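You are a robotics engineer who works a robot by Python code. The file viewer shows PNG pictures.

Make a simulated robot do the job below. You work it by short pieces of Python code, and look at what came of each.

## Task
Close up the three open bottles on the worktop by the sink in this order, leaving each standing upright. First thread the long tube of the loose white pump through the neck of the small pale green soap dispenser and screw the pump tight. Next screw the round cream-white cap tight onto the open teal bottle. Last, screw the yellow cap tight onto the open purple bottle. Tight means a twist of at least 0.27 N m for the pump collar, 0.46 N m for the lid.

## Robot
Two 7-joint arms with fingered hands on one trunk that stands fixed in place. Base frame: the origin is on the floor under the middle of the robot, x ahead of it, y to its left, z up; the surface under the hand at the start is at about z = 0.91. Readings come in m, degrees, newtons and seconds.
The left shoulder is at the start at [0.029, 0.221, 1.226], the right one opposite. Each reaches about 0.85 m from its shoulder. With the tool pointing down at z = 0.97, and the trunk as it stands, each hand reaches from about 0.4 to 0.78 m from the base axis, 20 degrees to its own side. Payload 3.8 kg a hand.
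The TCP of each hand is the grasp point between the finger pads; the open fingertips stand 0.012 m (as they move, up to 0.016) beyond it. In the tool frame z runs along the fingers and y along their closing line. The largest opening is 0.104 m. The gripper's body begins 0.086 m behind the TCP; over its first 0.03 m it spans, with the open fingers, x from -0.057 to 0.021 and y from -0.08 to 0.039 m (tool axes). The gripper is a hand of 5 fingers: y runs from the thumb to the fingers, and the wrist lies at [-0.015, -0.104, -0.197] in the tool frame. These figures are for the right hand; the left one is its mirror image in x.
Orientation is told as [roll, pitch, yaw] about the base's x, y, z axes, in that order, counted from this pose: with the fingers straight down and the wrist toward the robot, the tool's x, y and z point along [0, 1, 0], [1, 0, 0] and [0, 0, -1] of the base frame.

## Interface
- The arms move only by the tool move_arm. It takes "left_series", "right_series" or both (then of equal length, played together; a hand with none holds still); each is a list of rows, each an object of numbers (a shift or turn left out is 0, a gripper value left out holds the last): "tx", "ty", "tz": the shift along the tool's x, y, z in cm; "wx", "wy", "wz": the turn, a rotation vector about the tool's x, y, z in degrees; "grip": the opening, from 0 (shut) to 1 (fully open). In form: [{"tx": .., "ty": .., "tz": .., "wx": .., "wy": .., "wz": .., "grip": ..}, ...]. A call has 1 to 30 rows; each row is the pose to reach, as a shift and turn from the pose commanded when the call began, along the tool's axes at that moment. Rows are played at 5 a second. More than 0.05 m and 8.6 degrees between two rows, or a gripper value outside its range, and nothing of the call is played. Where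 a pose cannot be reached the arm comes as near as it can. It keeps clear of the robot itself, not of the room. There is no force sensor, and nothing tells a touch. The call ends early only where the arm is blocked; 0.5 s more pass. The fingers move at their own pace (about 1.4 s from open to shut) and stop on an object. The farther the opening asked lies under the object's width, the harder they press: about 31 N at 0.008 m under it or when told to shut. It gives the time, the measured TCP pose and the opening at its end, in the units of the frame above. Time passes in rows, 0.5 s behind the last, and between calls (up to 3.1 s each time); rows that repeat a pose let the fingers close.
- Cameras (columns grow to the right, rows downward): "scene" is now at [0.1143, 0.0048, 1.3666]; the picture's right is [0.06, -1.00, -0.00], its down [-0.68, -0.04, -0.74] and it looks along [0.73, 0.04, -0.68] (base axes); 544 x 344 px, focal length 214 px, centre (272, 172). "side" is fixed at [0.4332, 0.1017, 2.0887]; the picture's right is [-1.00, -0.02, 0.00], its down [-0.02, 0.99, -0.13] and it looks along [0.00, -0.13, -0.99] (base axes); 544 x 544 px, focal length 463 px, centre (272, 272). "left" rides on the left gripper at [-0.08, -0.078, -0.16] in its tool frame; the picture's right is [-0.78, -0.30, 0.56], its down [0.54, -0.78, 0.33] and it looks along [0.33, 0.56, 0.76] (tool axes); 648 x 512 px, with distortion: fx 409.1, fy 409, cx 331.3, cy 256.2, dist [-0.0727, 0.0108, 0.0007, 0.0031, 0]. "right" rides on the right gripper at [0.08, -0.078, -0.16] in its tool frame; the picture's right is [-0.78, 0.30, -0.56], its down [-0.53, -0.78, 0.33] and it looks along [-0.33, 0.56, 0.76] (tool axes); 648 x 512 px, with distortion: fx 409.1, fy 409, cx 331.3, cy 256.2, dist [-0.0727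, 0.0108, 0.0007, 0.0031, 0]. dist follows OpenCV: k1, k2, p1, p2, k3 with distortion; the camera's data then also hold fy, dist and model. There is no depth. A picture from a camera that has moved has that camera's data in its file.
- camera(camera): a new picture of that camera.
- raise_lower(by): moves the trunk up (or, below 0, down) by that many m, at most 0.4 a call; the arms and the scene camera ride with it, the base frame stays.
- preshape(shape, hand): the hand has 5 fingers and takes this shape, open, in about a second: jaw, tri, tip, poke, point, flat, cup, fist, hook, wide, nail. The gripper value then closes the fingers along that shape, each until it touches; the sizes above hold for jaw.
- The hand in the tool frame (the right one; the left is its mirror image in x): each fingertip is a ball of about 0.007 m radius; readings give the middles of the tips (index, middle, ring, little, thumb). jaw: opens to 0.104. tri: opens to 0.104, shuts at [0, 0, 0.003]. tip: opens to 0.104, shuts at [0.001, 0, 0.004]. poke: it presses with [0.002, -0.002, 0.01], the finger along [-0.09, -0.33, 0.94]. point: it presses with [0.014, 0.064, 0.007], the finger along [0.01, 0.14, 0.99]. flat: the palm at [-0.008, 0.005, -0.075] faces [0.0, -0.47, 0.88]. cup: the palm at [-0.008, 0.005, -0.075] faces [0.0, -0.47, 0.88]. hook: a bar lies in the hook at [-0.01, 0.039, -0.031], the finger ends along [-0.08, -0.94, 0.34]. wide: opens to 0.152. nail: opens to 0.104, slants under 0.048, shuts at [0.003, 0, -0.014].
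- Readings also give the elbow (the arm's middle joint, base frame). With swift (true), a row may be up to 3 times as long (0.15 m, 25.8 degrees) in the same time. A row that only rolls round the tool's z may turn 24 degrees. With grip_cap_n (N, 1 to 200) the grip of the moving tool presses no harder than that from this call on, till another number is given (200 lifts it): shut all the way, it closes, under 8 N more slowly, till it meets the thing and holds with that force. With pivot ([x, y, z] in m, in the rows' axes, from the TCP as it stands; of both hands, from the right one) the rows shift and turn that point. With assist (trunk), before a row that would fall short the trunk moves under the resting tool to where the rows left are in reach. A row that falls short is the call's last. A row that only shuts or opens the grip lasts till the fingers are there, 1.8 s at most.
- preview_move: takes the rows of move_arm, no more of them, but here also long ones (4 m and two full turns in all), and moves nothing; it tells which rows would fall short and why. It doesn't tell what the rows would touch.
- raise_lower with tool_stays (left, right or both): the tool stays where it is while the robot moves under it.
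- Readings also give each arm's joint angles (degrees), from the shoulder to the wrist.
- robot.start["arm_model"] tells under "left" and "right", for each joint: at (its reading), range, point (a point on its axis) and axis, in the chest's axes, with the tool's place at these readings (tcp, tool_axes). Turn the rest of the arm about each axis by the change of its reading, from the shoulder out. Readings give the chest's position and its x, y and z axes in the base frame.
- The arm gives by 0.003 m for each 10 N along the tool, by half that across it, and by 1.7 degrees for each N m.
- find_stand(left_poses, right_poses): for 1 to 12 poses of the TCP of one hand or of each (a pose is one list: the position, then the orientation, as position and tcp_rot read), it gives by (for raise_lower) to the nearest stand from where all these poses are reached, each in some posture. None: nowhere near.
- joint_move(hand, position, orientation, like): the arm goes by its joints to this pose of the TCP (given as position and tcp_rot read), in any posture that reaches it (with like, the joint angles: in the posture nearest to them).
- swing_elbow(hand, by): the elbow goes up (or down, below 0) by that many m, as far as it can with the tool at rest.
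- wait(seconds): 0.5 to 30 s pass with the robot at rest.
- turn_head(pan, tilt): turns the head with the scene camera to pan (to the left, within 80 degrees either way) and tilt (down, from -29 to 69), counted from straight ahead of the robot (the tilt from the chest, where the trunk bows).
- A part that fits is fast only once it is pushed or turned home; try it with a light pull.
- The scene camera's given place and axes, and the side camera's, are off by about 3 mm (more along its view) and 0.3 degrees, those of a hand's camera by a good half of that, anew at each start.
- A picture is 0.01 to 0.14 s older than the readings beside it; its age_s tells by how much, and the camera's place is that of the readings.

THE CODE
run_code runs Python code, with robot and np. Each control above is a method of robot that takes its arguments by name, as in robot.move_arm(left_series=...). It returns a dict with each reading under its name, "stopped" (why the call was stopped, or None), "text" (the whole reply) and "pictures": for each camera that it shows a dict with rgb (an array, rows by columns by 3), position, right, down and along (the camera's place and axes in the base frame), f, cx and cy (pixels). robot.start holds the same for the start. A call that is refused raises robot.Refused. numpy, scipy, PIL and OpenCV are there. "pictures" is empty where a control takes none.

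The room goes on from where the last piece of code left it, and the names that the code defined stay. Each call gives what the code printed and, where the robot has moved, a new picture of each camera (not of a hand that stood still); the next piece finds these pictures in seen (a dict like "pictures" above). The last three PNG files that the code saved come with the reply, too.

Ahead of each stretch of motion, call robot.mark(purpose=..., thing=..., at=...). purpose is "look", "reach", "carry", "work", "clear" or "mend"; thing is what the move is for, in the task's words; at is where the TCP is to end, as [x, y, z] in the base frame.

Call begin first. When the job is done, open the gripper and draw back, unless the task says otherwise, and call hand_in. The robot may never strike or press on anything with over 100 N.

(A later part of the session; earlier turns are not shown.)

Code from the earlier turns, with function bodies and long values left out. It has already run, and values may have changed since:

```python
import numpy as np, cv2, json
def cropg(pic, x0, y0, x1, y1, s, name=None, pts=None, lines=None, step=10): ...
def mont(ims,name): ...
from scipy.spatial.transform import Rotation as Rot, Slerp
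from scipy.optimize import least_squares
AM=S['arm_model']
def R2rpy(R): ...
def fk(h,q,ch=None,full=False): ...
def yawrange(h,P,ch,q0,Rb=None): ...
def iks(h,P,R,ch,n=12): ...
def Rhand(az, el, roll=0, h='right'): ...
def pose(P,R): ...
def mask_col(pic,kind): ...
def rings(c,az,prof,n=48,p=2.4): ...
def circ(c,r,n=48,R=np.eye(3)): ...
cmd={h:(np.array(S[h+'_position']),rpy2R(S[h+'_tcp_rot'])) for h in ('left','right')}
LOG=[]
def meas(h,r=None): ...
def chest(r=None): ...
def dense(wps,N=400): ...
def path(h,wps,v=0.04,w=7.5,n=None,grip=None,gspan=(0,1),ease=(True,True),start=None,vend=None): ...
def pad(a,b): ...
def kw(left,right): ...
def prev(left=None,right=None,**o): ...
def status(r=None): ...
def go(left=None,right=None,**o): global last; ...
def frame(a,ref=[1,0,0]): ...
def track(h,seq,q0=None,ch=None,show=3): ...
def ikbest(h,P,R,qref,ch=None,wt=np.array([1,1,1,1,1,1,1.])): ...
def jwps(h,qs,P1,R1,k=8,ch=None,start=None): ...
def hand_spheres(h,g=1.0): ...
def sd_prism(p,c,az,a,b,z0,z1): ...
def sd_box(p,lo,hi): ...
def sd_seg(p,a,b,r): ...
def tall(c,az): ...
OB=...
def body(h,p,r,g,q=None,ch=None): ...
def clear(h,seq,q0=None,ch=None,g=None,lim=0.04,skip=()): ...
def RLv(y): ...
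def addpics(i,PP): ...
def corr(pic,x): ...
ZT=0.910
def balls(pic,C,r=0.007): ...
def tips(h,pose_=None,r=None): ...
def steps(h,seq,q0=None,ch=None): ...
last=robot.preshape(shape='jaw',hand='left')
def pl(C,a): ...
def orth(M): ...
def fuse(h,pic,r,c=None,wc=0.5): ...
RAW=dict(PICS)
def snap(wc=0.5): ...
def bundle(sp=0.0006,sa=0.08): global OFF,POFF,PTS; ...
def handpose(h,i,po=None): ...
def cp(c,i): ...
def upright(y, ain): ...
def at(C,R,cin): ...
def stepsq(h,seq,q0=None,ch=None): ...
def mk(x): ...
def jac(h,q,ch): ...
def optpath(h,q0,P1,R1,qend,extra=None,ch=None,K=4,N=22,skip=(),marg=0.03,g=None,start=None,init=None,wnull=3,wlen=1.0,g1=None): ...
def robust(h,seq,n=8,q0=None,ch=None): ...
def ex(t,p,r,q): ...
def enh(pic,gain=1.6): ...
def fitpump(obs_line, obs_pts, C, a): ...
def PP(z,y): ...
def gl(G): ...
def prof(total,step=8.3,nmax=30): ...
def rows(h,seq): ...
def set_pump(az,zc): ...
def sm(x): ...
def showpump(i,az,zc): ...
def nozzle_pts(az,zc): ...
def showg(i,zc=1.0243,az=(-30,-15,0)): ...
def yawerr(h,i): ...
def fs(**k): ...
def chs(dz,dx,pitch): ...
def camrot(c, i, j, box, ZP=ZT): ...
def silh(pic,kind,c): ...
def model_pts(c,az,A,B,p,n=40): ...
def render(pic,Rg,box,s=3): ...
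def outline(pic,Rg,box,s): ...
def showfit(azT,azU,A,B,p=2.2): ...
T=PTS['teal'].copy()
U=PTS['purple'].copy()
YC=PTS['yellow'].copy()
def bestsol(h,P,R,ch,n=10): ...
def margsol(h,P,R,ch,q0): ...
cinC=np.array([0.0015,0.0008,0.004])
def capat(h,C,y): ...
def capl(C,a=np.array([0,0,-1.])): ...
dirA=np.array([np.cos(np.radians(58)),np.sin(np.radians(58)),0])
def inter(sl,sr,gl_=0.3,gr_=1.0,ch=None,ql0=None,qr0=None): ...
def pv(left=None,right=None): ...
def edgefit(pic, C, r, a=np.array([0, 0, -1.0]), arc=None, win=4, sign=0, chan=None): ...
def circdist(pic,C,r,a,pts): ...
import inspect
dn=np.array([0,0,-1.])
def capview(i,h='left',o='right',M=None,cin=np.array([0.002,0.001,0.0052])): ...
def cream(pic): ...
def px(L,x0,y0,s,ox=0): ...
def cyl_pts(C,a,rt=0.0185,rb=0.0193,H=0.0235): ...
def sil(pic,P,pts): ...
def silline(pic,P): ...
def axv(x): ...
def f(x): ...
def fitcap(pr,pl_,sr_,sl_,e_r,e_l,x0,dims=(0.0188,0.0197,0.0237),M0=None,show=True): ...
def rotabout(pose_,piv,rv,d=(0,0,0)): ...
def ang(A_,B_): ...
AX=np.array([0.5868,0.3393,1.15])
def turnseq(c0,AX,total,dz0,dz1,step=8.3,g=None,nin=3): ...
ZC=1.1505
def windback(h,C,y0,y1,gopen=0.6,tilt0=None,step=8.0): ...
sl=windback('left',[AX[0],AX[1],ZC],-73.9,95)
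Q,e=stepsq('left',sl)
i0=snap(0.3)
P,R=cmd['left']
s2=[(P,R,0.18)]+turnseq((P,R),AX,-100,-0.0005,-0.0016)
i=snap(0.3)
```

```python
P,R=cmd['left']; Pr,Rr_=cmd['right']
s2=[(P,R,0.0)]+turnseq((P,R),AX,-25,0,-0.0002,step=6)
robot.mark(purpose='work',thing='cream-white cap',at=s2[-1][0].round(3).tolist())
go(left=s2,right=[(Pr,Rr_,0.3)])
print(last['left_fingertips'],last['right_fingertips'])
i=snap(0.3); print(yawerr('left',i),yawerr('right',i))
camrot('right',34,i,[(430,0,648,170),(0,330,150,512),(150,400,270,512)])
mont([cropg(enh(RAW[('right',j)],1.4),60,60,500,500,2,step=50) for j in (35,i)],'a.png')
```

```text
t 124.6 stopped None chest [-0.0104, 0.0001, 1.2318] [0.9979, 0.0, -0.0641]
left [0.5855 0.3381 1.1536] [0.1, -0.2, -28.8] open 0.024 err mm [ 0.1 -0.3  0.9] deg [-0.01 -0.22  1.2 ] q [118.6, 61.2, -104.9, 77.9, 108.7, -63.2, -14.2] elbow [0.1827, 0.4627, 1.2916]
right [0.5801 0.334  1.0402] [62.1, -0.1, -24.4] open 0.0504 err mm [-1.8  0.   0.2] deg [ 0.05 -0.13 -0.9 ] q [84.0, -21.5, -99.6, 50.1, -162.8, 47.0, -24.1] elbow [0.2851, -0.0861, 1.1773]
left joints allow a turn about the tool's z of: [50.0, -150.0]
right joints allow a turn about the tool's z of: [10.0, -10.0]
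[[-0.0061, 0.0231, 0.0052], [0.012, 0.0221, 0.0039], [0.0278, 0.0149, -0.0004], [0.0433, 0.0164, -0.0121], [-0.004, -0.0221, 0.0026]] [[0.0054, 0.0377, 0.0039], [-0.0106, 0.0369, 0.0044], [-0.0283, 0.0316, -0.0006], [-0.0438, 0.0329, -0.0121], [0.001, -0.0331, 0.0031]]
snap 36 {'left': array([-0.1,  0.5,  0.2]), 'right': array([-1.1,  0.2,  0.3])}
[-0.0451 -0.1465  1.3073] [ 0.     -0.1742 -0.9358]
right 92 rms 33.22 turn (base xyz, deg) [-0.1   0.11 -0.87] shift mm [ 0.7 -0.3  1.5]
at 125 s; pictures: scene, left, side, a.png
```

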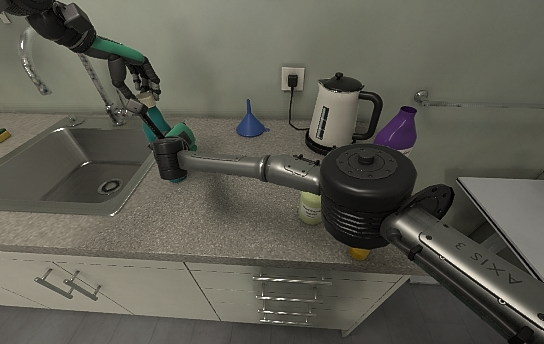

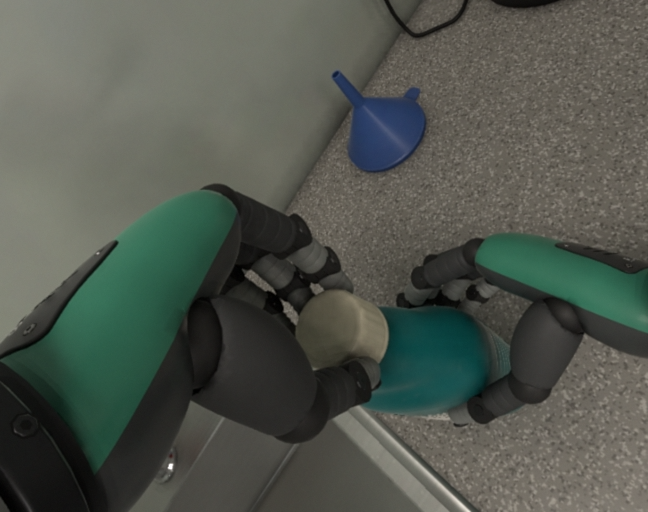

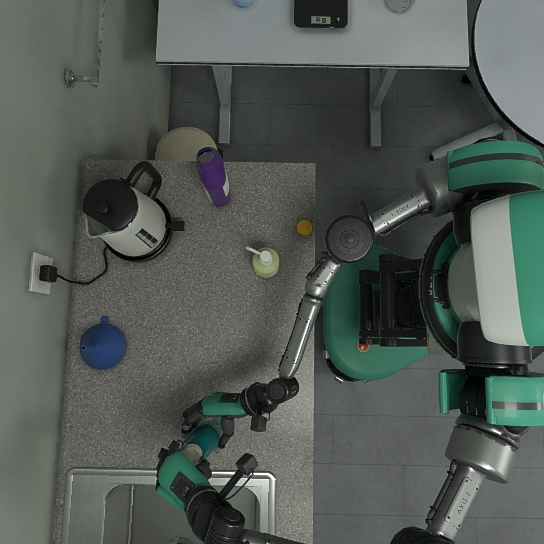

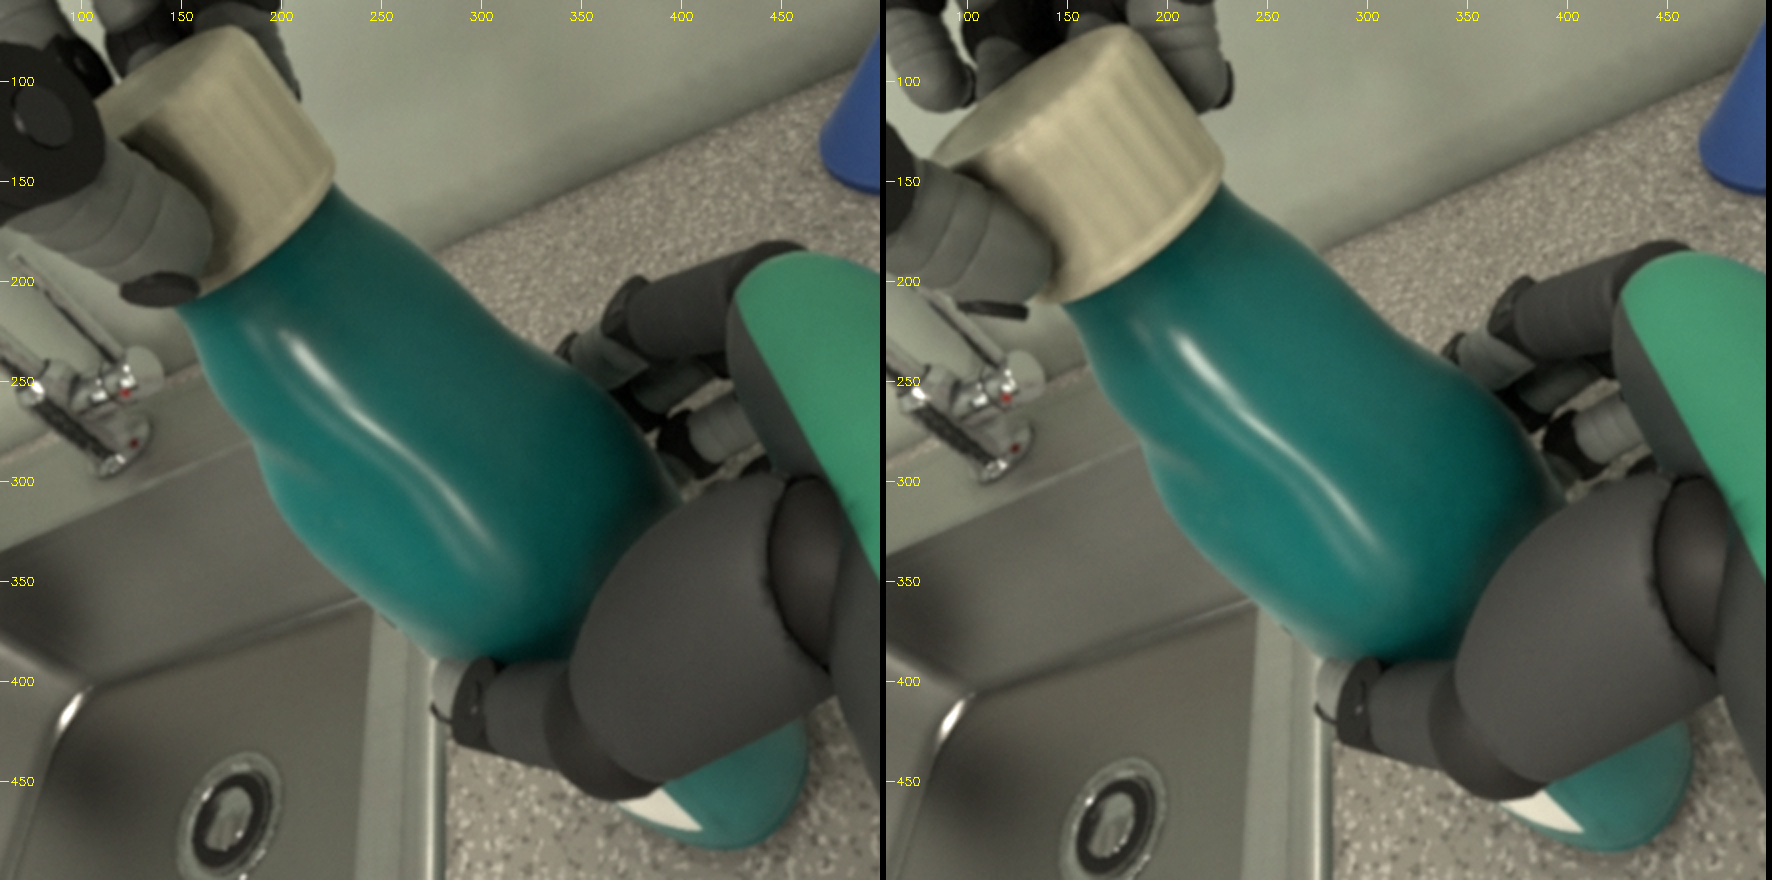

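```python
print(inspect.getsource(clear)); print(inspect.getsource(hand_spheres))
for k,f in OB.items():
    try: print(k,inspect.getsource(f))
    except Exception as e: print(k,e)
print(np.array(AM['left']['range']),np.array(AM['right']['range']))
ch=chest()
ax73=np.array([np.cos(np.radians(-73)),np.sin(np.radians(-73))])
for az in (-73,-66):
  for el in (25,30,36):
    for z in (1.04,1.055):
        R=Rhand(az,el,h='left'); P=np.r_[U[:2]-0.006*ax73,z]
        m=margsol('left',P,R,ch,[52,-9,-55,72,2,-43,108])
        w,rad,nm=body('left',P,R,1.0,m[1],ch)
        print(az,el,z,m,{k:(round(float((f(w)-rad).min()),3),nm[(f(w)-rad).argmin()]) for k,f in OB.items() if k in('pump','purple','kettle','green')})
```

```text
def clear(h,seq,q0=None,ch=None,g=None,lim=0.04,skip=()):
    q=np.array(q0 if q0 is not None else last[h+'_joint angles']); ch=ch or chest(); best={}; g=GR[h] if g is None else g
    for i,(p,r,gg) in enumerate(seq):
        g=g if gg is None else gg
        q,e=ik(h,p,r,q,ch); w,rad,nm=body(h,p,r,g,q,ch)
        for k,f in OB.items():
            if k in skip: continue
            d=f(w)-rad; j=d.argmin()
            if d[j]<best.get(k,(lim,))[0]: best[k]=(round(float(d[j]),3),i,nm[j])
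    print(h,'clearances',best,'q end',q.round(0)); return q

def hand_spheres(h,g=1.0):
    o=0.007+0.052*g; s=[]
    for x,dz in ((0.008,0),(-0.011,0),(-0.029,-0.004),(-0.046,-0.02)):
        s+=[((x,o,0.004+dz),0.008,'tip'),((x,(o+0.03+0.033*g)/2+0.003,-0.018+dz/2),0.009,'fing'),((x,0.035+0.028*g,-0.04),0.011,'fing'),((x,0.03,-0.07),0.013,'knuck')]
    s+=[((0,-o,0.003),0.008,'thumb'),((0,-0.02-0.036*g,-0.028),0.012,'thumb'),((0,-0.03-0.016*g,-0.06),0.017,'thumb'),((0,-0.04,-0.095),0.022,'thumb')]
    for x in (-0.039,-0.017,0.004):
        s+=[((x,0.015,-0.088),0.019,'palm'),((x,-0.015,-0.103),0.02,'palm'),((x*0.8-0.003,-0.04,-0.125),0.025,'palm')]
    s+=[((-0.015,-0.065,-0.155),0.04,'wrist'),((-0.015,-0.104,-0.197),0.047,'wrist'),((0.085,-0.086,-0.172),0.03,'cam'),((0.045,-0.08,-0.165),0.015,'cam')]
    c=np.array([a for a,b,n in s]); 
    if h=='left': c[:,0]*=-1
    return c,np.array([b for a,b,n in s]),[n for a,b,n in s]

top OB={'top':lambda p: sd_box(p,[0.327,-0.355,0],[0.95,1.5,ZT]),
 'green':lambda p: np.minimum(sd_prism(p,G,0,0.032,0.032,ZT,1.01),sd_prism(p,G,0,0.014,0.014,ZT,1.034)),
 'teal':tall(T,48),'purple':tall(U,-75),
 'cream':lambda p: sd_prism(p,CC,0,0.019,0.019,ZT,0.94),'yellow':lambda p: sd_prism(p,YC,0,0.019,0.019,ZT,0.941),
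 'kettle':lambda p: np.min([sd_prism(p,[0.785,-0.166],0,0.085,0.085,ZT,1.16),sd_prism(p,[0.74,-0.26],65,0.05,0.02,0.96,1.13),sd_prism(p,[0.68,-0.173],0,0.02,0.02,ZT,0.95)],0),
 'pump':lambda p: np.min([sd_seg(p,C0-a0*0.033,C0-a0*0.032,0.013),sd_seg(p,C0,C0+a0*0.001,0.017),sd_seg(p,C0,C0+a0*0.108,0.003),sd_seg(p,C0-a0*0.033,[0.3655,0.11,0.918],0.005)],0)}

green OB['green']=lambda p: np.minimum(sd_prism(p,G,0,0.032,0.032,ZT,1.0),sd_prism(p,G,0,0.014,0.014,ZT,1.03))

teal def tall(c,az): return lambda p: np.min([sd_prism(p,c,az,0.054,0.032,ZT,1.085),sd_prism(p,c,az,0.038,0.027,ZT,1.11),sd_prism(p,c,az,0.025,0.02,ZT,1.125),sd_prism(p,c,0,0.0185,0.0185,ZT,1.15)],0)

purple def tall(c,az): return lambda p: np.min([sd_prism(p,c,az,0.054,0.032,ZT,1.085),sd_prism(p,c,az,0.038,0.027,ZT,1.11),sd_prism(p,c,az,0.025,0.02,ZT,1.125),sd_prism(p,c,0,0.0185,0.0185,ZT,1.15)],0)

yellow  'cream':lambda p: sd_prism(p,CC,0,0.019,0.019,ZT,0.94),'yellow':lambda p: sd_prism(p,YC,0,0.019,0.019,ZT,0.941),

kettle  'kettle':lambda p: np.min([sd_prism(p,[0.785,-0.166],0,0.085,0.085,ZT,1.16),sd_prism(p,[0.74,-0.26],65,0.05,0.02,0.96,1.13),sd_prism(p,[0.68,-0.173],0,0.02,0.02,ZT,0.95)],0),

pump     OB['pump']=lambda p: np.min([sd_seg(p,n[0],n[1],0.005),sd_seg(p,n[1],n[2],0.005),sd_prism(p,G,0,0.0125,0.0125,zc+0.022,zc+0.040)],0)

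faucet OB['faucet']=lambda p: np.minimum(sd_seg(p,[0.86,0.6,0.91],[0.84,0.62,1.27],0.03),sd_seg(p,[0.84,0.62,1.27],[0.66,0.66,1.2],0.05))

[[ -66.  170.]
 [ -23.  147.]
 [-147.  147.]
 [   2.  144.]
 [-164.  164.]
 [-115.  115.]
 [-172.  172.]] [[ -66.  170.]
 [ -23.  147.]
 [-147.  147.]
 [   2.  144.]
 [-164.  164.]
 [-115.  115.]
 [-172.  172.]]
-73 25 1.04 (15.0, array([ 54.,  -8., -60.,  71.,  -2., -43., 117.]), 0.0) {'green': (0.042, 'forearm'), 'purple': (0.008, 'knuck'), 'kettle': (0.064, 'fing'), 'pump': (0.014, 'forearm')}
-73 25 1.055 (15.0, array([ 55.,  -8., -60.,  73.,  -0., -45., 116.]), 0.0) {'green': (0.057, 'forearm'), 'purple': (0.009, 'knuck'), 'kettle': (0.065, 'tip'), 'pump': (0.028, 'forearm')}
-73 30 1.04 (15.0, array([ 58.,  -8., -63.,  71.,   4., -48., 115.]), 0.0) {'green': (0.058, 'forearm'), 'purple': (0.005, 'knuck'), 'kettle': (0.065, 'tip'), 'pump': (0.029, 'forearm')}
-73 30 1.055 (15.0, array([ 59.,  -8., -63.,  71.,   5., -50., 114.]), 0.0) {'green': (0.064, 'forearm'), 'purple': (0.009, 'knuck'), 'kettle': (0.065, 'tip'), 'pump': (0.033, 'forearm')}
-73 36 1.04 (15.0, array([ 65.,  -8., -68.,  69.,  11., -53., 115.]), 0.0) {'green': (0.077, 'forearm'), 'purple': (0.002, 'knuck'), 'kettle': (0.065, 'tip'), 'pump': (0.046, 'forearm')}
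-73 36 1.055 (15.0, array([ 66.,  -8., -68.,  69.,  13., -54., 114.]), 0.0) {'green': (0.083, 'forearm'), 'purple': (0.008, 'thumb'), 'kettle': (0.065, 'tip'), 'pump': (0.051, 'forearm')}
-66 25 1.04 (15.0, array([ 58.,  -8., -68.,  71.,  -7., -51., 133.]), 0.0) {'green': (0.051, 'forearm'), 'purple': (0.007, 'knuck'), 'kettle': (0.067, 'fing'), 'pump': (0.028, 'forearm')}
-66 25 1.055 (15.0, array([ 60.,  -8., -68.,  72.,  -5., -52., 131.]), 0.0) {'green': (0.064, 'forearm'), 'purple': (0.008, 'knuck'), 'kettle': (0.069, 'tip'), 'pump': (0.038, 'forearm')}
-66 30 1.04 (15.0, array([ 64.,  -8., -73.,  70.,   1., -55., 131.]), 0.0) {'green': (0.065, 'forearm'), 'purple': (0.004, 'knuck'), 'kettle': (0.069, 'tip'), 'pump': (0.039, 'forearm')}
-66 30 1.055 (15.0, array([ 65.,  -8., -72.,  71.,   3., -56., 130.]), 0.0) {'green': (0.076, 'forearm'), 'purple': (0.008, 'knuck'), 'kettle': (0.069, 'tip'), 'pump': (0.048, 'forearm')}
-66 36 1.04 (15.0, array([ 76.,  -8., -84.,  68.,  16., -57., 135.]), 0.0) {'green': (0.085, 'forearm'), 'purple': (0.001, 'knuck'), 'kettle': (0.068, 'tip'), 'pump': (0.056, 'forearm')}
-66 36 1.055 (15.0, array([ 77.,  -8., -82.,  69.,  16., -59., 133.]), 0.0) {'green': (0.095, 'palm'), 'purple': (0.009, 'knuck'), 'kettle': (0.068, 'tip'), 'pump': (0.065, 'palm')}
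at 125 s; pictures: none, as the robot has not moved
```

```python
ZU=U[2]+0.009
for seed,name in (([90,20,-90,80,-100,70,-90],'j6>0'),([90,20,-90,80,80,-70,90],'j6<0')):
    print(name)
    q=np.array(seed,float)
    for y in list(range(-30,-151,-20))+list(range(-30,131,20)):
        if y==-30: q=np.array(seed,float)
        P,R=capat('right',[U[0],U[1],ZU],y); m=margsol('right',P,R,ch,q); q=m[1]; print(y,m)
print('yellow')
q=np.array([60,10,-70,90,-120,60,-60.])
for y in (60,45,30,15,0,-20):
    P,R=capat('right',[YC[0],YC[1],0.9232],y); m=margsol('right',P,R,ch,q); q=m[1]; print(y,m)
```

```text
j6>0
-30 (28.0, array([ 112.,   51.,  -95.,   93., -113.,   87., -110.]), 0.0)
-50 (16.9, array([ 113.,   44.,  -96.,   87., -114.,   98.,  -92.]), 0.0)
-70 (15.0, array([ 123.,   34., -114.,   78., -100.,  100.,  -75.]), 0.0)
-90 (14.6, array([ 129.,   21., -132.,   65.,  -81.,  100.,  -63.]), 0.0)
-110 (6.2, array([ 124.,   13., -137.,   48.,  -71.,  109.,  -54.]), 0.0)
-130 (-7.5, array([ 109.,    1., -138.,   11.,  -70.,  123.,  -54.]), 1.4)
-150 (-13.2, array([ 109.,    3., -132.,   11.,  -67.,  128.,  -34.]), 66.3)
-30 (28.0, array([ 112.,   51.,  -95.,   93., -113.,   87., -110.]), 0.0)
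-10 (38.7, array([ 111.,   56.,  -93.,   94., -107.,   76., -131.]), 0.0)
10 (16.4, array([ 109.,   59.,  -90.,   91.,  -96.,   69., -156.]), 0.0)
30 (-11.0, array([  94.,   57.,  -70.,   85.,  -90.,   73., -183.]), 0.0)
50 (-36.0, array([  81.,   49.,  -48.,   74.,  -90.,   86., -208.]), 0.0)
70 (-58.9, array([  82.,   40.,  -40.,   60.,  -90.,   99., -231.]), 0.1)
90 (-82.6, array([  89.,   31.,  -42.,   42.,  -89.,  110., -255.]), 0.2)
110 (-113.3, array([ 102.,   18.,  -53.,   11.,  -91.,  119., -285.]), 21.6)
130 (-131.1, array([ 102.,   16.,  -57.,   11.,  -93.,  126., -303.]), 81.3)
j6<0
-30 (28.0, array([112.,  51., -95.,  93.,  67., -87.,  70.]), 0.0)
-50 (16.9, array([113.,  44., -96.,  87.,  66., -98.,  88.]), 0.0)
-70 (15.0, array([ 123.,   34., -114.,   78.,   80., -100.,  105.]), 0.0)
-90 (14.6, array([ 129.,   21., -132.,   65.,   99., -100.,  117.]), 0.0)
-110 (6.2, array([ 124.,   13., -137.,   48.,  109., -109.,  126.]), 0.0)
-130 (-7.5, array([ 109.,    1., -139.,   11.,  111., -123.,  126.]), 1.4)
-150 (-12.9, array([ 109.,    3., -135.,   11.,  116., -128.,  146.]), 66.3)
-30 (28.0, array([112.,  51., -95.,  93.,  67., -87.,  70.]), 0.0)
-10 (38.6, array([111.,  56., -93.,  94.,  73., -76.,  49.]), 0.0)
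10 (46.8, array([110.,  59., -92.,  92.,  84., -68.,  24.]), 0.0)
30 (49.1, array([109.,  59., -91.,  85.,  99., -66.,  -4.]), 0.0)
50 (43.9, array([108.,  55., -90.,  74., 113., -71., -31.]), 0.0)
70 (32.7, array([106.,  48., -89.,  60., 123., -82., -56.]), 0.0)
90 (17.5, array([105.,  37., -89.,  42., 127., -97., -79.]), 0.0)
110 (-0.5, array([ 105.,   19.,  -91.,   11.,  125., -115., -107.]), 21.6)
130 (-7.9, array([ 106.,   17.,  -93.,   11.,  122., -123., -124.]), 81.3)
yellow
60 (-16.5, array([ 121.,   76., -140.,  132.,  -96.,   32., -188.]), 0.0)
45 (6.9, array([ 113.,   79., -132.,  137., -120.,   36., -157.]), 0.0)
30 (2.8, array([ 111.,   78., -132.,  141., -137.,   44., -128.]), 0.0)
15 (0.3, array([ 110.,   73., -132.,  144., -147.,   55., -105.]), 0.0)
0 (-0.5, array([ 110.,   65., -132.,  145., -149.,   67.,  -84.]), 0.0)
-20 (1.5, array([ 112.,   52., -132.,  143., -141.,   81.,  -60.]), 0.0)
at 125 s; pictures: none, as the robot has not moved
```

```python
q=np.array([112,52,-132,143,-141,81,-60.])
for y in (-30,-45,-60,-75,-90):
    P,R=capat('right',[YC[0],YC[1],0.9232],y); m=margsol('right',P,R,ch,q); q=m[1]
    w,rad,nm=body('right',P,R,0.6,m[1],ch)
    print(y,m,fk('right',q,ch,True)[2][3].round(2),{k:(round(float((f(w)-rad).min()),3),nm[(f(w)-rad).argmin()]) for k,f in OB.items() if k in('pump','purple','green')})
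OB['teal']=lambda p: np.minimum(tall(T,48)(p),sd_prism(p,T,0,0.02,0.02,ZT,1.163))
OB['purple']=lambda p: np.minimum(tall(U,-73)(p),sd_prism(p,U,0,0.017,0.017,ZT,1.158))
Pr,Rr_=cmd['right']
for y in (-55,-70,40):
    PY,RY=capat('right',[YC[0],YC[1],0.9232],y)
    w1=(Pr-0.06*dirA+[0,0,0.02],Rr_)
    w2=(np.array([0.50,0.20,1.10]),Rhand(66,36))
    Rm_=Slerp([0,1],Rot.from_matrix([w2[1],RY]))(0.6).as_matrix()
    w3=(np.array([0.41,-0.02,1.14]),Rm_)
    w4=(PY+[0.0,0.02,0.11],RY)
    sr=path('right',[w1,w2,w3,w4,(PY+[0,0,0.05],RY)],v=0.035,w=6)
    Q,e=stepsq('right',sr); print(y,len(sr),e,np.abs(np.diff(Q,axis=0)).max().round(0)); print(Q.round(0)[::3],Q[-1].round(0))
    clear('right',sr,g=1.0)
```

```text
-30 (3.6, array([ 113.,   46., -132.,  140., -134.,   85.,  -48.]), 0.0) [ 0.24 -0.42  1.28] {'green': (0.08, 'knuck'), 'purple': (0.141, 'fing'), 'pump': (0.093, 'cam')}
-45 (7.9, array([ 115.,   38., -132.,  136., -122.,   88.,  -34.]), 0.0) [ 0.26 -0.38  1.3 ] {'green': (0.081, 'cam'), 'purple': (0.142, 'fing'), 'pump': (0.065, 'cam')}
-60 (13.1, array([ 117.,   32., -132.,  131., -110.,   89.,  -22.]), 0.0) [ 0.28 -0.36  1.31] {'green': (0.058, 'cam'), 'purple': (0.149, 'fing'), 'pump': (0.036, 'cam')}
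-75 (18.5, array([ 113.,   30., -128.,  125., -101.,   93.,  -13.]), 0.0) [ 0.28 -0.35  1.3 ] {'green': (0.043, 'cam'), 'purple': (0.158, 'fing'), 'pump': (0.013, 'cam')}
-90 (18.7, array([ 111.,   29., -126.,  119.,  -93.,   96.,   -4.]), 0.0) [ 0.29 -0.34  1.29] {'green': (0.039, 'cam'), 'purple': (0.155, 'cam'), 'pump': (0.005, 'cam')}
-55 22 8.872797602371357e-05 12.0
[[  84.  -22. -100.   50. -163.   47.  -24.]
 [  87.   -7.  -99.   74. -164.   56.  -21.]
 [  95.    8.  -96.  100. -153.   68.  -27.]
 [ 102.   19.  -92.  116. -136.   82.  -34.]
 [ 108.   28.  -87.  123. -117.   97.  -38.]
 [ 110.   35.  -87.  128. -104.  110.  -40.]
 [ 106.   40.  -95.  133. -103.  115.  -38.]
 [ 100.   46. -106.  136. -117.  109.  -37.]] [  99.   46. -107.  136. -118.  109.  -37.]
right clearances {'teal': (0.012, 0, 'thumb')} q end [ 104.   45. -111.  136. -116.  106.  -36.]
-70 23 7.92328494383726e-05 12.0
[[  84.  -22. -100.   50. -163.   47.  -24.]
 [  87.   -7.  -99.   74. -164.   55.  -21.]
 [  95.    8.  -96.  100. -153.   68.  -27.]
 [ 102.   18.  -92.  115. -135.   84.  -32.]
 [ 106.   24.  -87.  121. -118.  100.  -32.]
 [ 108.   30.  -84.  123. -104.  113.  -31.]
 [ 113.   34.  -97.  126.  -93.  115.  -25.]
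 [ 107.   40. -108.  130. -102.  111.  -23.]] [ 104.   41. -111.  130. -106.  109.  -22.]
right clearances {'teal': (0.012, 0, 'thumb')} q end [ 107.   40. -113.  130. -105.  107.  -22.]
40 24 0.00014112891888700012 12.0
[[  84.  -22. -100.   50. -163.   47.  -24.]
 [  87.   -7.  -99.   75. -164.   56.  -21.]
 [  95.    9.  -96.  101. -152.   69.  -28.]
 [ 104.   27.  -96.  120. -140.   66.  -45.]
 [ 111.   43.  -97.  129. -126.   57.  -70.]
 [ 118.   57.  -99.  134. -108.   53. -102.]
 [ 119.   69. -102.  139.  -99.   55. -131.]
 [ 113.   81. -110.  143. -104.   54. -152.]
 [ 107.   84. -116.  142. -114.   46. -154.]] [ 107.   84. -116.  142. -114.   46. -154.]
right clearances {'teal': (0.012, 0, 'thumb'), 'pump': (0.023, 18, 'tip'), 'green': (0.033, 22, 'fing')} q end [ 119.   83. -129.  142. -114.   45. -153.]
at 125 s; pictures: none, as the robot has not moved
```

```python
P,R=cmd['left']; tgt=(P+[-0.004,0.0,0.085],R)
sl=[(P,R,0.55)]+path('left',[(P+[0,0,0.04],R),tgt],v=0.022,grip=0.7,gspan=(-3,0.5))
print([round(s[2],2) for s in sl])
robot.mark(purpose='clear',thing='cream-white cap',at=tgt[0].round(3).tolist())
go(left=sl)
i=snap(0.3); print(yawerr('left',i),yawerr('right',i))
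camrot('right',36,i,[(430,0,648,170),(0,330,150,512),(150,400,270,512)])
mont([cropg(enh(RAW[('right',j)],1.4),50,50,260,250,4,step=20) for j in (34,i)],'a.png')
```

```text
[0.55, 0.63, 0.66, 0.69, 0.7, 0.7, 0.7, 0.7]
t 127.6 stopped None chest [-0.0112, 0.0009, 1.2293] [0.9978, -0.0001, -0.0663]
left [0.5816 0.3399 1.2371] [-0.1, -0.1, -29.7] open 0.0737 err mm [ 0.2  1.5 -0.6] deg [-0.14 -0.04  0.3 ] q [126.1, 55.8, -103.1, 69.0, 112.4, -73.7, -16.4] elbow [0.1903, 0.4454, 1.3208]
right [0.58   0.3345 1.0404] [62.2, 0.1, -23.4] open 0.0498 err mm [-1.9  0.5  0.4] deg [0.22 0.01 0.1 ] q [84.6, -20.7, -99.3, 51.0, -162.0, 46.0, -24.9] elbow [0.2897, -0.0914, 1.1795]
left joints allow a turn about the tool's z of: [40.0, -140.0]
snap 37 {'left': array([-0.2,  0.8, -0.7]), 'right': array([-1.2,  0.7,  0.8])}
[-0.1508  0.0041  0.291 ] [0.2043 0.091  0.0739]
right 108 rms 1.72 turn (base xyz, deg) [0.13 0.34 1.08] shift mm [ 1.3 -1.5  1.4]
at 128 s; pictures: scene, left, side, a.png
```

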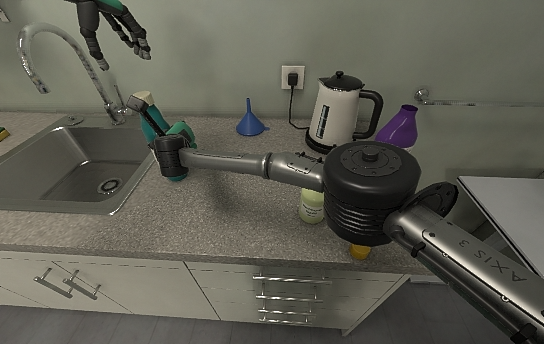

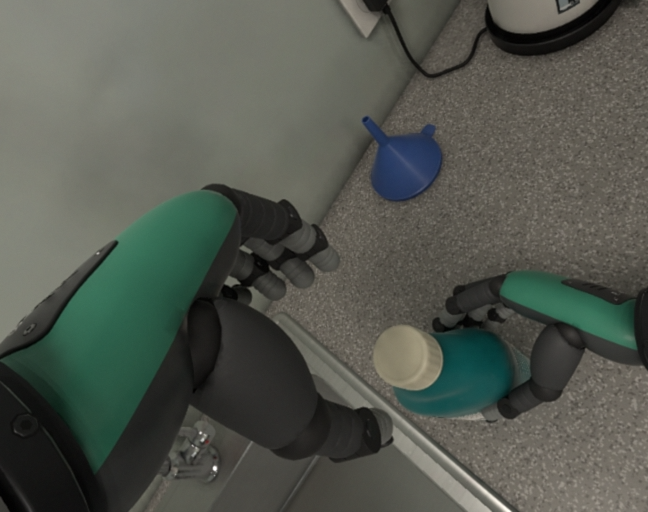

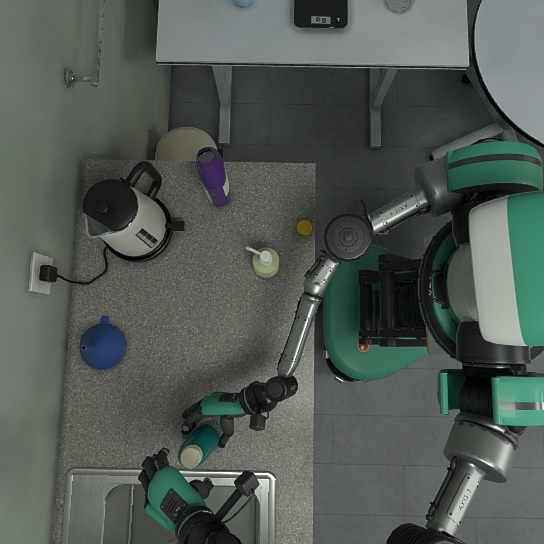

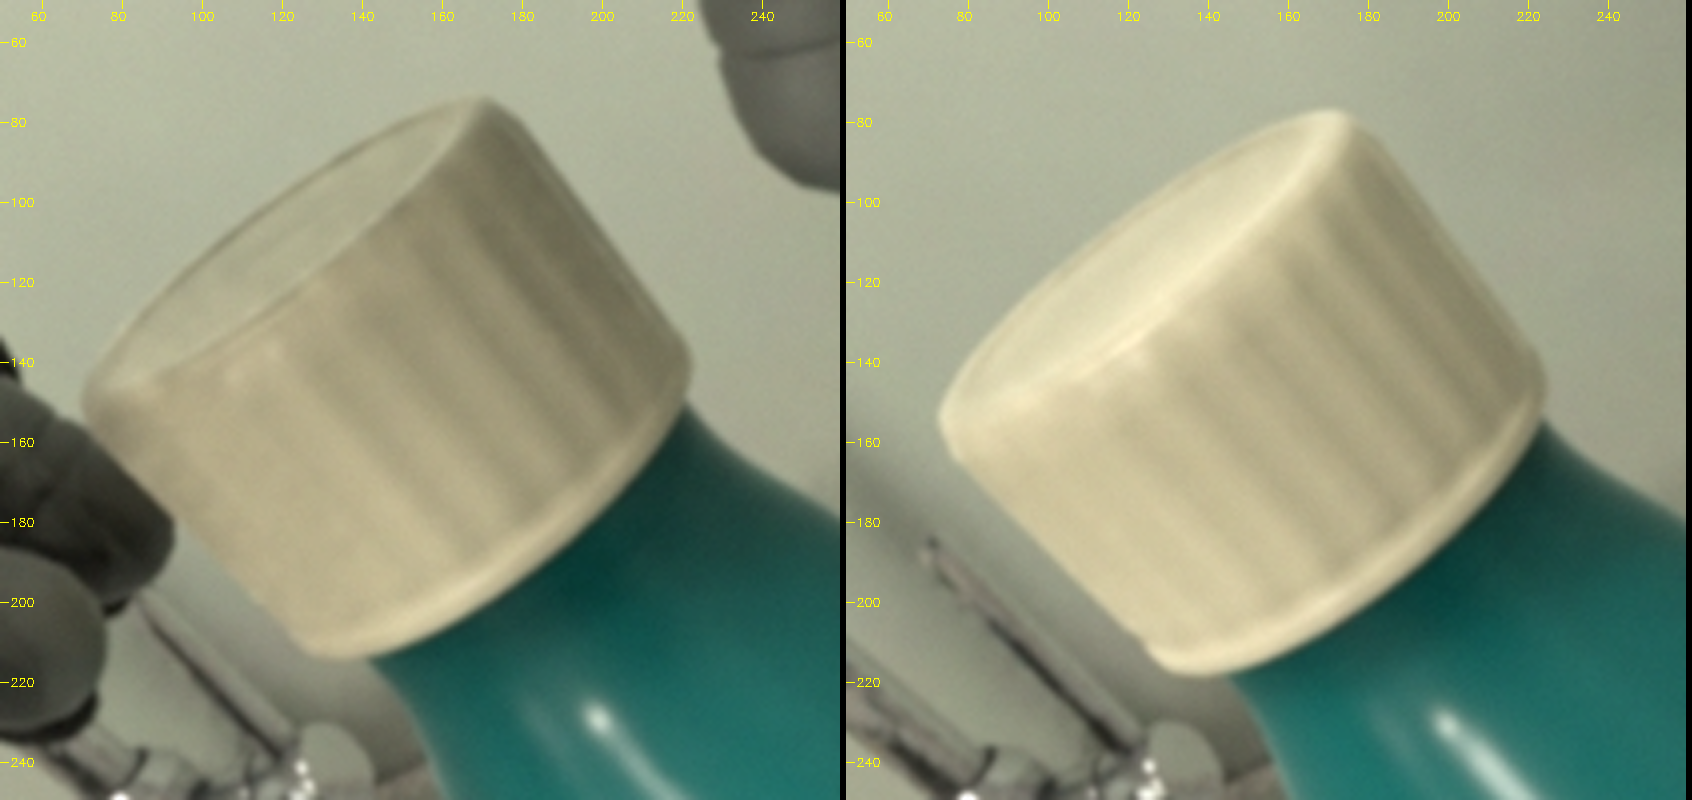

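```python
Pr,Rr_=cmd['right']
yY=-42
PY,RY=capat('right',[YC[0],YC[1],0.9232],yY)
best=None
for w3p,fr in (([0.43,0.03,1.12],0.45),([0.42,0.02,1.10],0.4),([0.40,0.03,1.09],0.35)):
    w1=(Pr-0.06*dirA+[0,0,0.012],Rr_)
    w2=(np.array([0.50,0.20,1.085]),Rhand(66,33))
    SLp=Slerp([0,1],Rot.from_matrix([w2[1],RY]))
    w3=(np.array(w3p),SLp(fr).as_matrix())
    w4=(PY+[0.003,0.045,0.115],SLp(0.8).as_matrix())
    sr=path('right',[w1,w2,w3,w4,(PY+[0,0.003,0.045],SLp(0.98).as_matrix()),(PY,RY)],v=0.032,w=6,grip=0.6,gspan=(0.3,0.7))
    sr=[(p,r,1.0 if k<0.3*len(sr) else 1.0-0.4*min(1,(k/len(sr)-0.3)/0.3)) for k,(p,r,g) in enumerate(sr)]
    Q,e=stepsq('right',sr); print(len(sr),e,np.abs(np.diff(Q,axis=0)).max().round(0)); print(Q.round(0)[::3],Q[-1].round(0))
    clear('right',sr,g=1.0,lim=0.06); inter([(*cmd['left'],None)],sr,0.7,1.0)
    print(pv(None,sr))
```

```text
24 0.0004188205255873761 11.0
[[  85.  -21.  -99.   51. -162.   46.  -25.]
 [  87.   -8.  -99.   73. -164.   55.  -21.]
 [  93.    8.  -98.   99. -158.   66.  -23.]
 [ 100.   20.  -95.  116. -143.   77.  -30.]
 [ 107.   29.  -91.  125. -124.   88.  -39.]
 [ 109.   40.  -92.  135. -116.   95.  -43.]
 [ 107.   50.  -98.  144. -117.   99.  -46.]
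 [ 102.   51. -109.  141. -124.  102.  -48.]
 [  97.   49. -115.  137. -132.   99.  -46.]] [  97.   49. -115.  137. -132.   99.  -46.]
right clearances {'teal': (0.011, 0, 'thumb'), 'pump': (0.024, 15, 'tip'), 'green': (0.05, 16, 'tip'), 'yellow': (0.012, 23, 'tip'), 'top': (0.005, 23, 'tip')} q end [ 113.   41. -130.  137. -125.   90.  -38.]
hand to hand (0.101, 0, 'thumb', 'cam') steps 0.0 11.0 err 0.0 0.0004 [ 126.   55. -103.   69.  112.  -74.  -16.] [  97.   49. -115.  137. -132.   99.  -46.]
['right hand would fall short: row 18 (row 18: joint 4 at its end (1 is at the shoulder); short by 0.006 m and 0.0 degrees; another posture of the arm reaches the last pose; with assist the robot looks ']
24 0.0007971998296893655 11.0
[[  85.  -21.  -99.   51. -162.   46.  -25.]
 [  87.   -8.  -99.   73. -164.   55.  -21.]
 [  93.    7.  -98.   99. -158.   66.  -23.]
 [  98.   20.  -96.  117. -148.   75.  -28.]
 [ 104.   31.  -94.  129. -133.   84.  -35.]
 [ 107.   42.  -94.  138. -121.   92.  -41.]
 [ 108.   50.  -99.  144. -118.   98.  -45.]
 [ 103.   51. -109.  141. -124.  101.  -48.]
 [  98.   48. -115.  137. -132.   99.  -45.]] [  98.   48. -115.  137. -132.   99.  -45.]
right clearances {'teal': (0.011, 0, 'thumb'), 'pump': (0.017, 13, 'tip'), 'green': (0.045, 14, 'tip'), 'yellow': (0.012, 23, 'tip'), 'top': (0.005, 23, 'tip')} q end [ 115.   40. -132.  137. -124.   88.  -37.]
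hand to hand (0.101, 0, 'thumb', 'cam') steps 0.0 11.0 err 0.0 0.0008 [ 126.   55. -103.   69.  112.  -74.  -16.] [  98.   48. -115.  137. -132.   99.  -45.]
['right hand would fall short: row 18 (row 18: joint 4 at its end (1 is at the shoulder); short by 0.012 m and 1.0 degrees; another posture of the arm reaches the last pose; with assist the robot looks ']
24 0.0017312436681029763 11.0
[[  85.  -21.  -99.   51. -162.   46.  -25.]
 [  87.   -8.  -99.   73. -164.   55.  -21.]
 [  93.    7.  -98.   99. -158.   66.  -23.]
 [  97.   20.  -97.  118. -150.   76.  -26.]
 [ 102.   30.  -95.  132. -138.   85.  -30.]
 [ 106.   41.  -94.  141. -125.   92.  -37.]
 [ 108.   50.  -99.  144. -118.   98.  -45.]
 [ 103.   51. -109.  141. -124.  101.  -48.]
 [  97.   48. -115.  137. -132.   99.  -45.]] [  97.   48. -115.  137. -132.   99.  -45.]
right clearances {'teal': (0.011, 0, 'thumb'), 'pump': (0.024, 15, 'tip'), 'green': (0.044, 15, 'tip'), 'yellow': (0.012, 23, 'tip'), 'top': (0.005, 23, 'tip')} q end [ 119.   37. -135.  137. -122.   85.  -35.]
hand to hand (0.101, 0, 'thumb', 'cam') steps 0.0 11.0 err 0.0 0.0017 [ 126.   55. -103.   69.  112.  -74.  -16.] [  97.   48. -115.  137. -132.   99.  -45.]
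['right hand would fall short: row 18 (row 18: joint 4 at its end (1 is at the shoulder); short by 0.033 m and 5.0 degrees; another posture of the arm reaches the last pose; with assist the robot looks ']
at 128 s; pictures: scene, side
```

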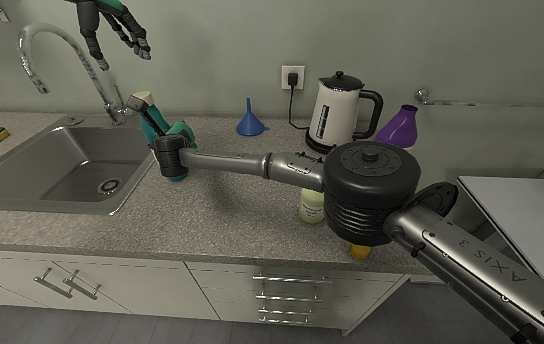

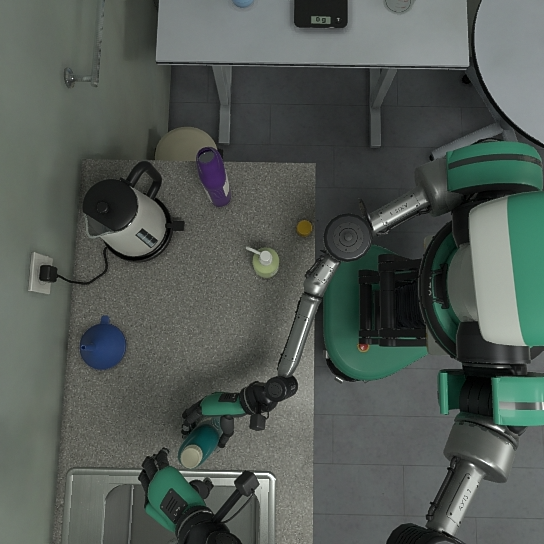

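```python
import time
yY=-54
PY,RY=capat('right',[YC[0],YC[1],0.9232],yY)
w1=(Pr-0.055*dirA+[0,0,0.01],Rr_)
q1=stepsq('right',path('right',[w1],n=5))[0][-1]
hov=(PY+[0.002,0.002,0.035],RY)
qe=margsol('right',*hov,ch,[110,40,-120,135,-115,95,-30])[1]
t0=time.time()
o,Qo=optpath('right',q1,hov[0],hov[1],qe,start=w1,g=1.0,g1=0.6,marg=0.04,skip=('top',),wlen=1.5,extra=lambda t,p,r,q:[1000*max(0,0.958-p[2])])
print(time.time()-t0)
for (p,r),q in list(zip(o,Qo[1:]))[::2]: print(p.round(3),R2rpy(r).round(0),q.round(0))
sr=path('right',[w1]+o[1::2]+[(PY,RY)],v=0.032,w=6)
n=len(sr); sr=[(p,r,1.0-0.4*float(np.clip((k/n-0.3)/0.3,0,1))) for k,(p,r,g) in enumerate(sr)]
Q,e=stepsq('right',sr); print(len(sr),e,np.abs(np.diff(Q,axis=0)).max().round(0)); print(Q.round(0)[::3],Q[-1].round(0))
clear('right',sr,g=1.0,lim=0.06); inter([(*cmd['left'],None)],sr,0.7,1.0)
print(pv(None,sr))
```

```text
44.30761361122131
[0.543 0.272 1.047] [ 60.   2. -25.] [  88.   -5.  -99.   78. -161.   59.  -22.]
[0.52  0.24  1.041] [ 55.   5. -28.] [  90.   -0.  -98.   88. -154.   66.  -23.]
[0.494 0.206 1.036] [ 49.   6. -30.] [  91.    4.  -98.   96. -148.   74.  -25.]
[0.468 0.17  1.032] [ 43.   6. -32.] [  93.    8.  -98.  104. -144.   80.  -26.]
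[0.443 0.134 1.028] [ 38.   5. -34.] [  94.   12.  -98.  111. -139.   86.  -27.]
[0.416 0.099 1.024] [ 32.   4. -35.] [  96.   15.  -98.  118. -135.   92.  -28.]
[0.389 0.063 1.02 ] [ 26.   2. -35.] [  97.   18.  -98.  125. -131.   97.  -29.]
[0.364 0.026 1.015] [ 21.   1. -35.] [  98.   22.  -99.  131. -127.  101.  -30.]
[ 0.343 -0.012  1.008] [ 15.   0. -35.] [  99.   25. -100.  136. -124.  105.  -31.]
[ 0.335 -0.051  1.   ] [ 10.  -1. -38.] [  99.   30. -102.  138. -122.  107.  -33.]
[ 0.341 -0.094  0.987] [  5.  -1. -43.] [  99.   35. -104.  138. -120.  108.  -34.]
[ 0.353 -0.141  0.971] [  2.  -0. -50.] [  99.   42. -107.  136. -120.  108.  -36.]
23 7.071364765031257e-05 11.0
[[  85.  -21.  -99.   51. -162.   46.  -25.]
 [  87.   -8.  -99.   73. -164.   55.  -21.]
 [  90.    3.  -98.   94. -151.   71.  -25.]
 [  94.   11.  -97.  110. -141.   85.  -27.]
 [  96.   18.  -98.  124. -132.   96.  -29.]
 [  98.   25. -100.  135. -125.  105.  -31.]
 [  99.   36. -104.  138. -121.  108.  -35.]
 [  97.   46. -109.  134. -122.  107.  -37.]] [  94.   45. -111.  133. -126.  105.  -36.]
right clearances {'teal': (0.011, 0, 'thumb'), 'green': (0.041, 16, 'fing'), 'pump': (0.047, 22, 'cam'), 'yellow': (0.012, 22, 'tip'), 'top': (0.005, 22, 'tip')} q end [ 100.   43. -116.  133. -123.  102.  -34.]
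hand to hand (0.1, 0, 'thumb', 'cam') steps 0.0 11.0 err 0.0 0.0001 [ 126.   55. -103.   69.  112.  -74.  -16.] [  94.   45. -111.  133. -126.  105.  -36.]
['every row is in reach']
at 128 s; pictures: scene, side
```

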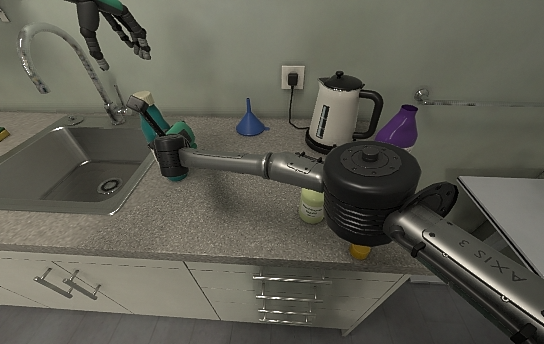

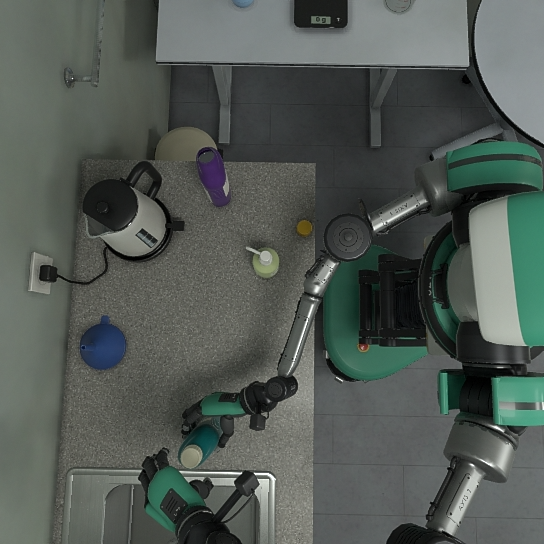

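```python
sd=path('right',[w1]+o[1::2]+[(PY,RY)],v=0.006,w=1.5)
dmin=min((OB['yellow'](body('right',p,r,0.6)[0])-body('right',p,r,0.6)[1]).min() for p,r,g in sd[-40:]); print(dmin)
assert dmin>0.008
robot.mark(purpose='clear',thing='teal bottle',at=w1[0].round(3).tolist())
go(right=[(Pr,Rr_,1.0)])
assert last['right_opening']>0.09
robot.mark(purpose='reach',thing='yellow cap',at=PY.round(3).tolist())
go(right=sr)
i=snap(0.5)
Yc=np.array([YC[0],YC[1],0.9215])
cropg(enh(cp('right',i),1.2),230,240,420,420,5,'a.png',lines=capl(Yc),step=20);
```

```text
0.011505636140484863
t 133.6 stopped None chest [-0.0114, 0.0006, 1.2293] [0.9978, 0.0, -0.0661]
left [0.5819 0.3393 1.2383] [0.0, -0.1, -29.7] open 0.0737 err mm [0.5 0.9 0.6] deg [-0.05 -0.09  0.3 ] q [126.1, 55.8, -103.1, 69.0, 112.3, -73.7, -16.4] elbow [0.1903, 0.4454, 1.3208]
right [0.5806 0.3323 1.0415] [62.2, 0.0, -23.4] open 0.0979 err mm [-1.3 -1.7  1.5] deg [ 0.18 -0.08  0.1 ] q [84.6, -20.5, -99.3, 51.3, -162.2, 46.1, -24.8] elbow [0.2865, -0.092, 1.1764]
right joints allow a turn about the tool's z of: [10.0, -10.0]
t 138.6 stopped None chest [-0.0108, -0.0004, 1.2308] [0.9979, 0.0, -0.0646]
left [0.5817 0.3392 1.2385] [0.0, -0.1, -29.7] open 0.0737 err mm [0.3 0.8 0.8] deg [-0.05 -0.09  0.3 ] q [126.4, 55.8, -104.0, 69.1, 112.7, -73.2, -16.5] elbow [0.1929, 0.4464, 1.3236]
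right [ 0.3538 -0.1693  0.9276] [0.2, 0.1, -53.8] open 0.0659 err mm [-2.5 -1.   0.4] deg [ 0.2 -0.1  0.2] q [106.4, 40.6, -122.9, 133.9, -120.0, 97.3, -30.4] elbow [0.2633, -0.3907, 1.263]
right joints allow a turn about the tool's z of: [240.0, -40.0]
snap 38 {'left': array([-0.1,  0.1, -0.1]), 'right': array([-1.2, -0.4,  0.1])}
at 139 s; pictures: scene, right, side, a.png
```

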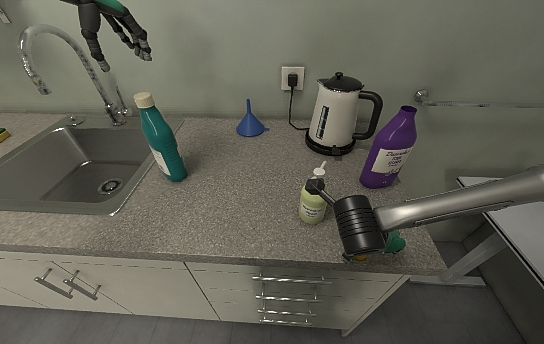

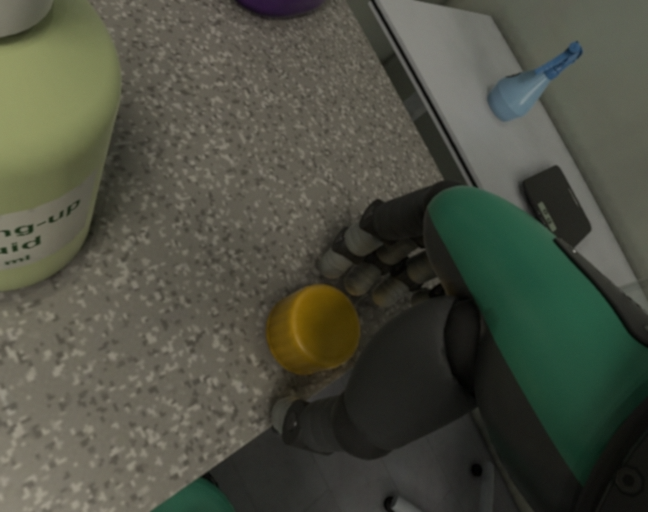

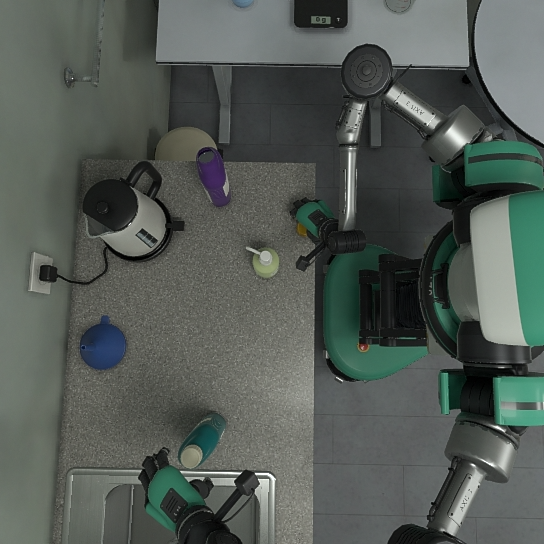

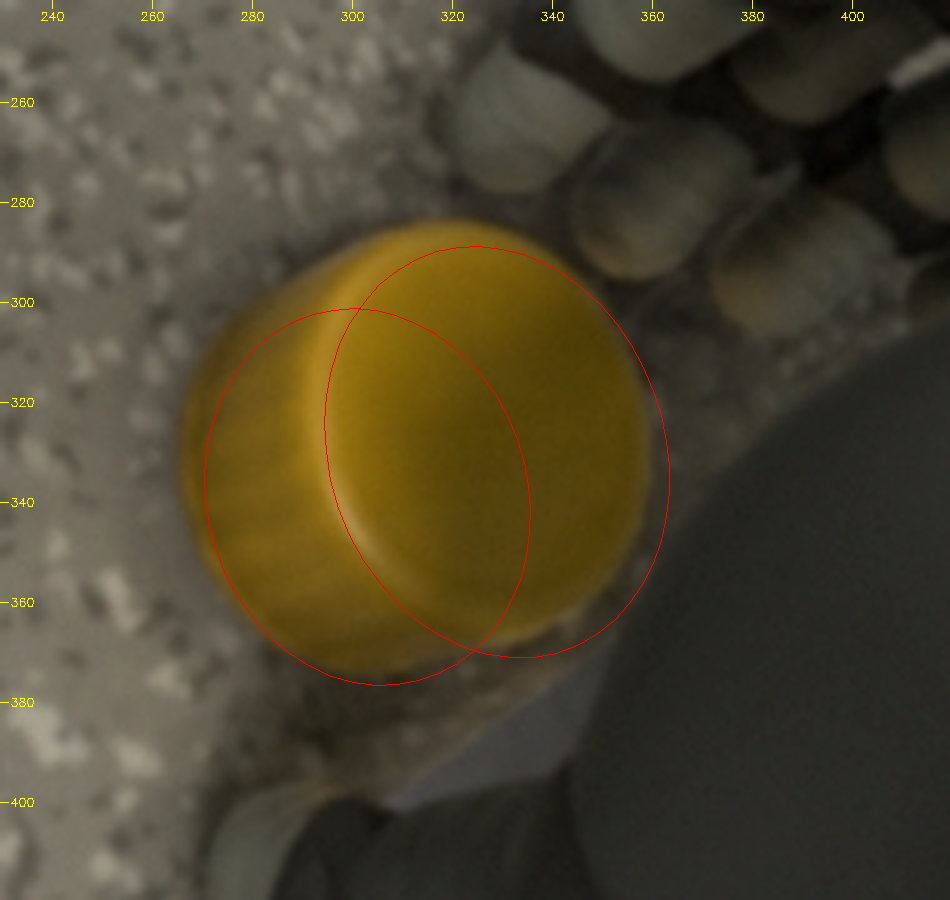

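```python
pr=cp('right',i)
pts=px([(445,218),(540,238),(612,300),(645,380),(655,460),(635,550),(570,615),(480,650),(370,673),(270,635),(205,560),(180,450),(200,365),(265,298),(350,243)],230,240,5)
s=least_squares(lambda x:sil(pr,cyl_pts(np.r_[x[:2],0.9218],dn,0.0188*x[2],0.0197*x[2],0.0237),pts),[YC[0],YC[1],1.0],x_scale=[1e-3,1e-3,.05])
print(s.x,s.fun.round(1))
Pp,Rp=handpose('right',i); Yc=np.r_[s.x[:2],0.9218]; cin=Rp.T@(Yc-Pp); print('cap in tool',cin,'want',cinC*[-1,1,1])
print(last['right_fingertips'])
```

```text
[ 0.3584 -0.17    1.0373] [-0.5  0.4  1.2 -0.  -0.2  0.1 -0.8  0.  -0.1  0.2  0.8  0.5 -0.1 -1.9
  0.8]
cap in tool [0.0018 0.003  0.0055] want [-0.0015  0.0008  0.004 ]
[[0.0061, 0.0387, 0.004], [-0.0115, 0.0371, 0.0038], [-0.0261, 0.0382, 0.0004], [-0.043, 0.0408, -0.0118], [-0.0001, -0.0393, 0.0043]]
at 139 s; pictures: none, as the robot has not moved
```

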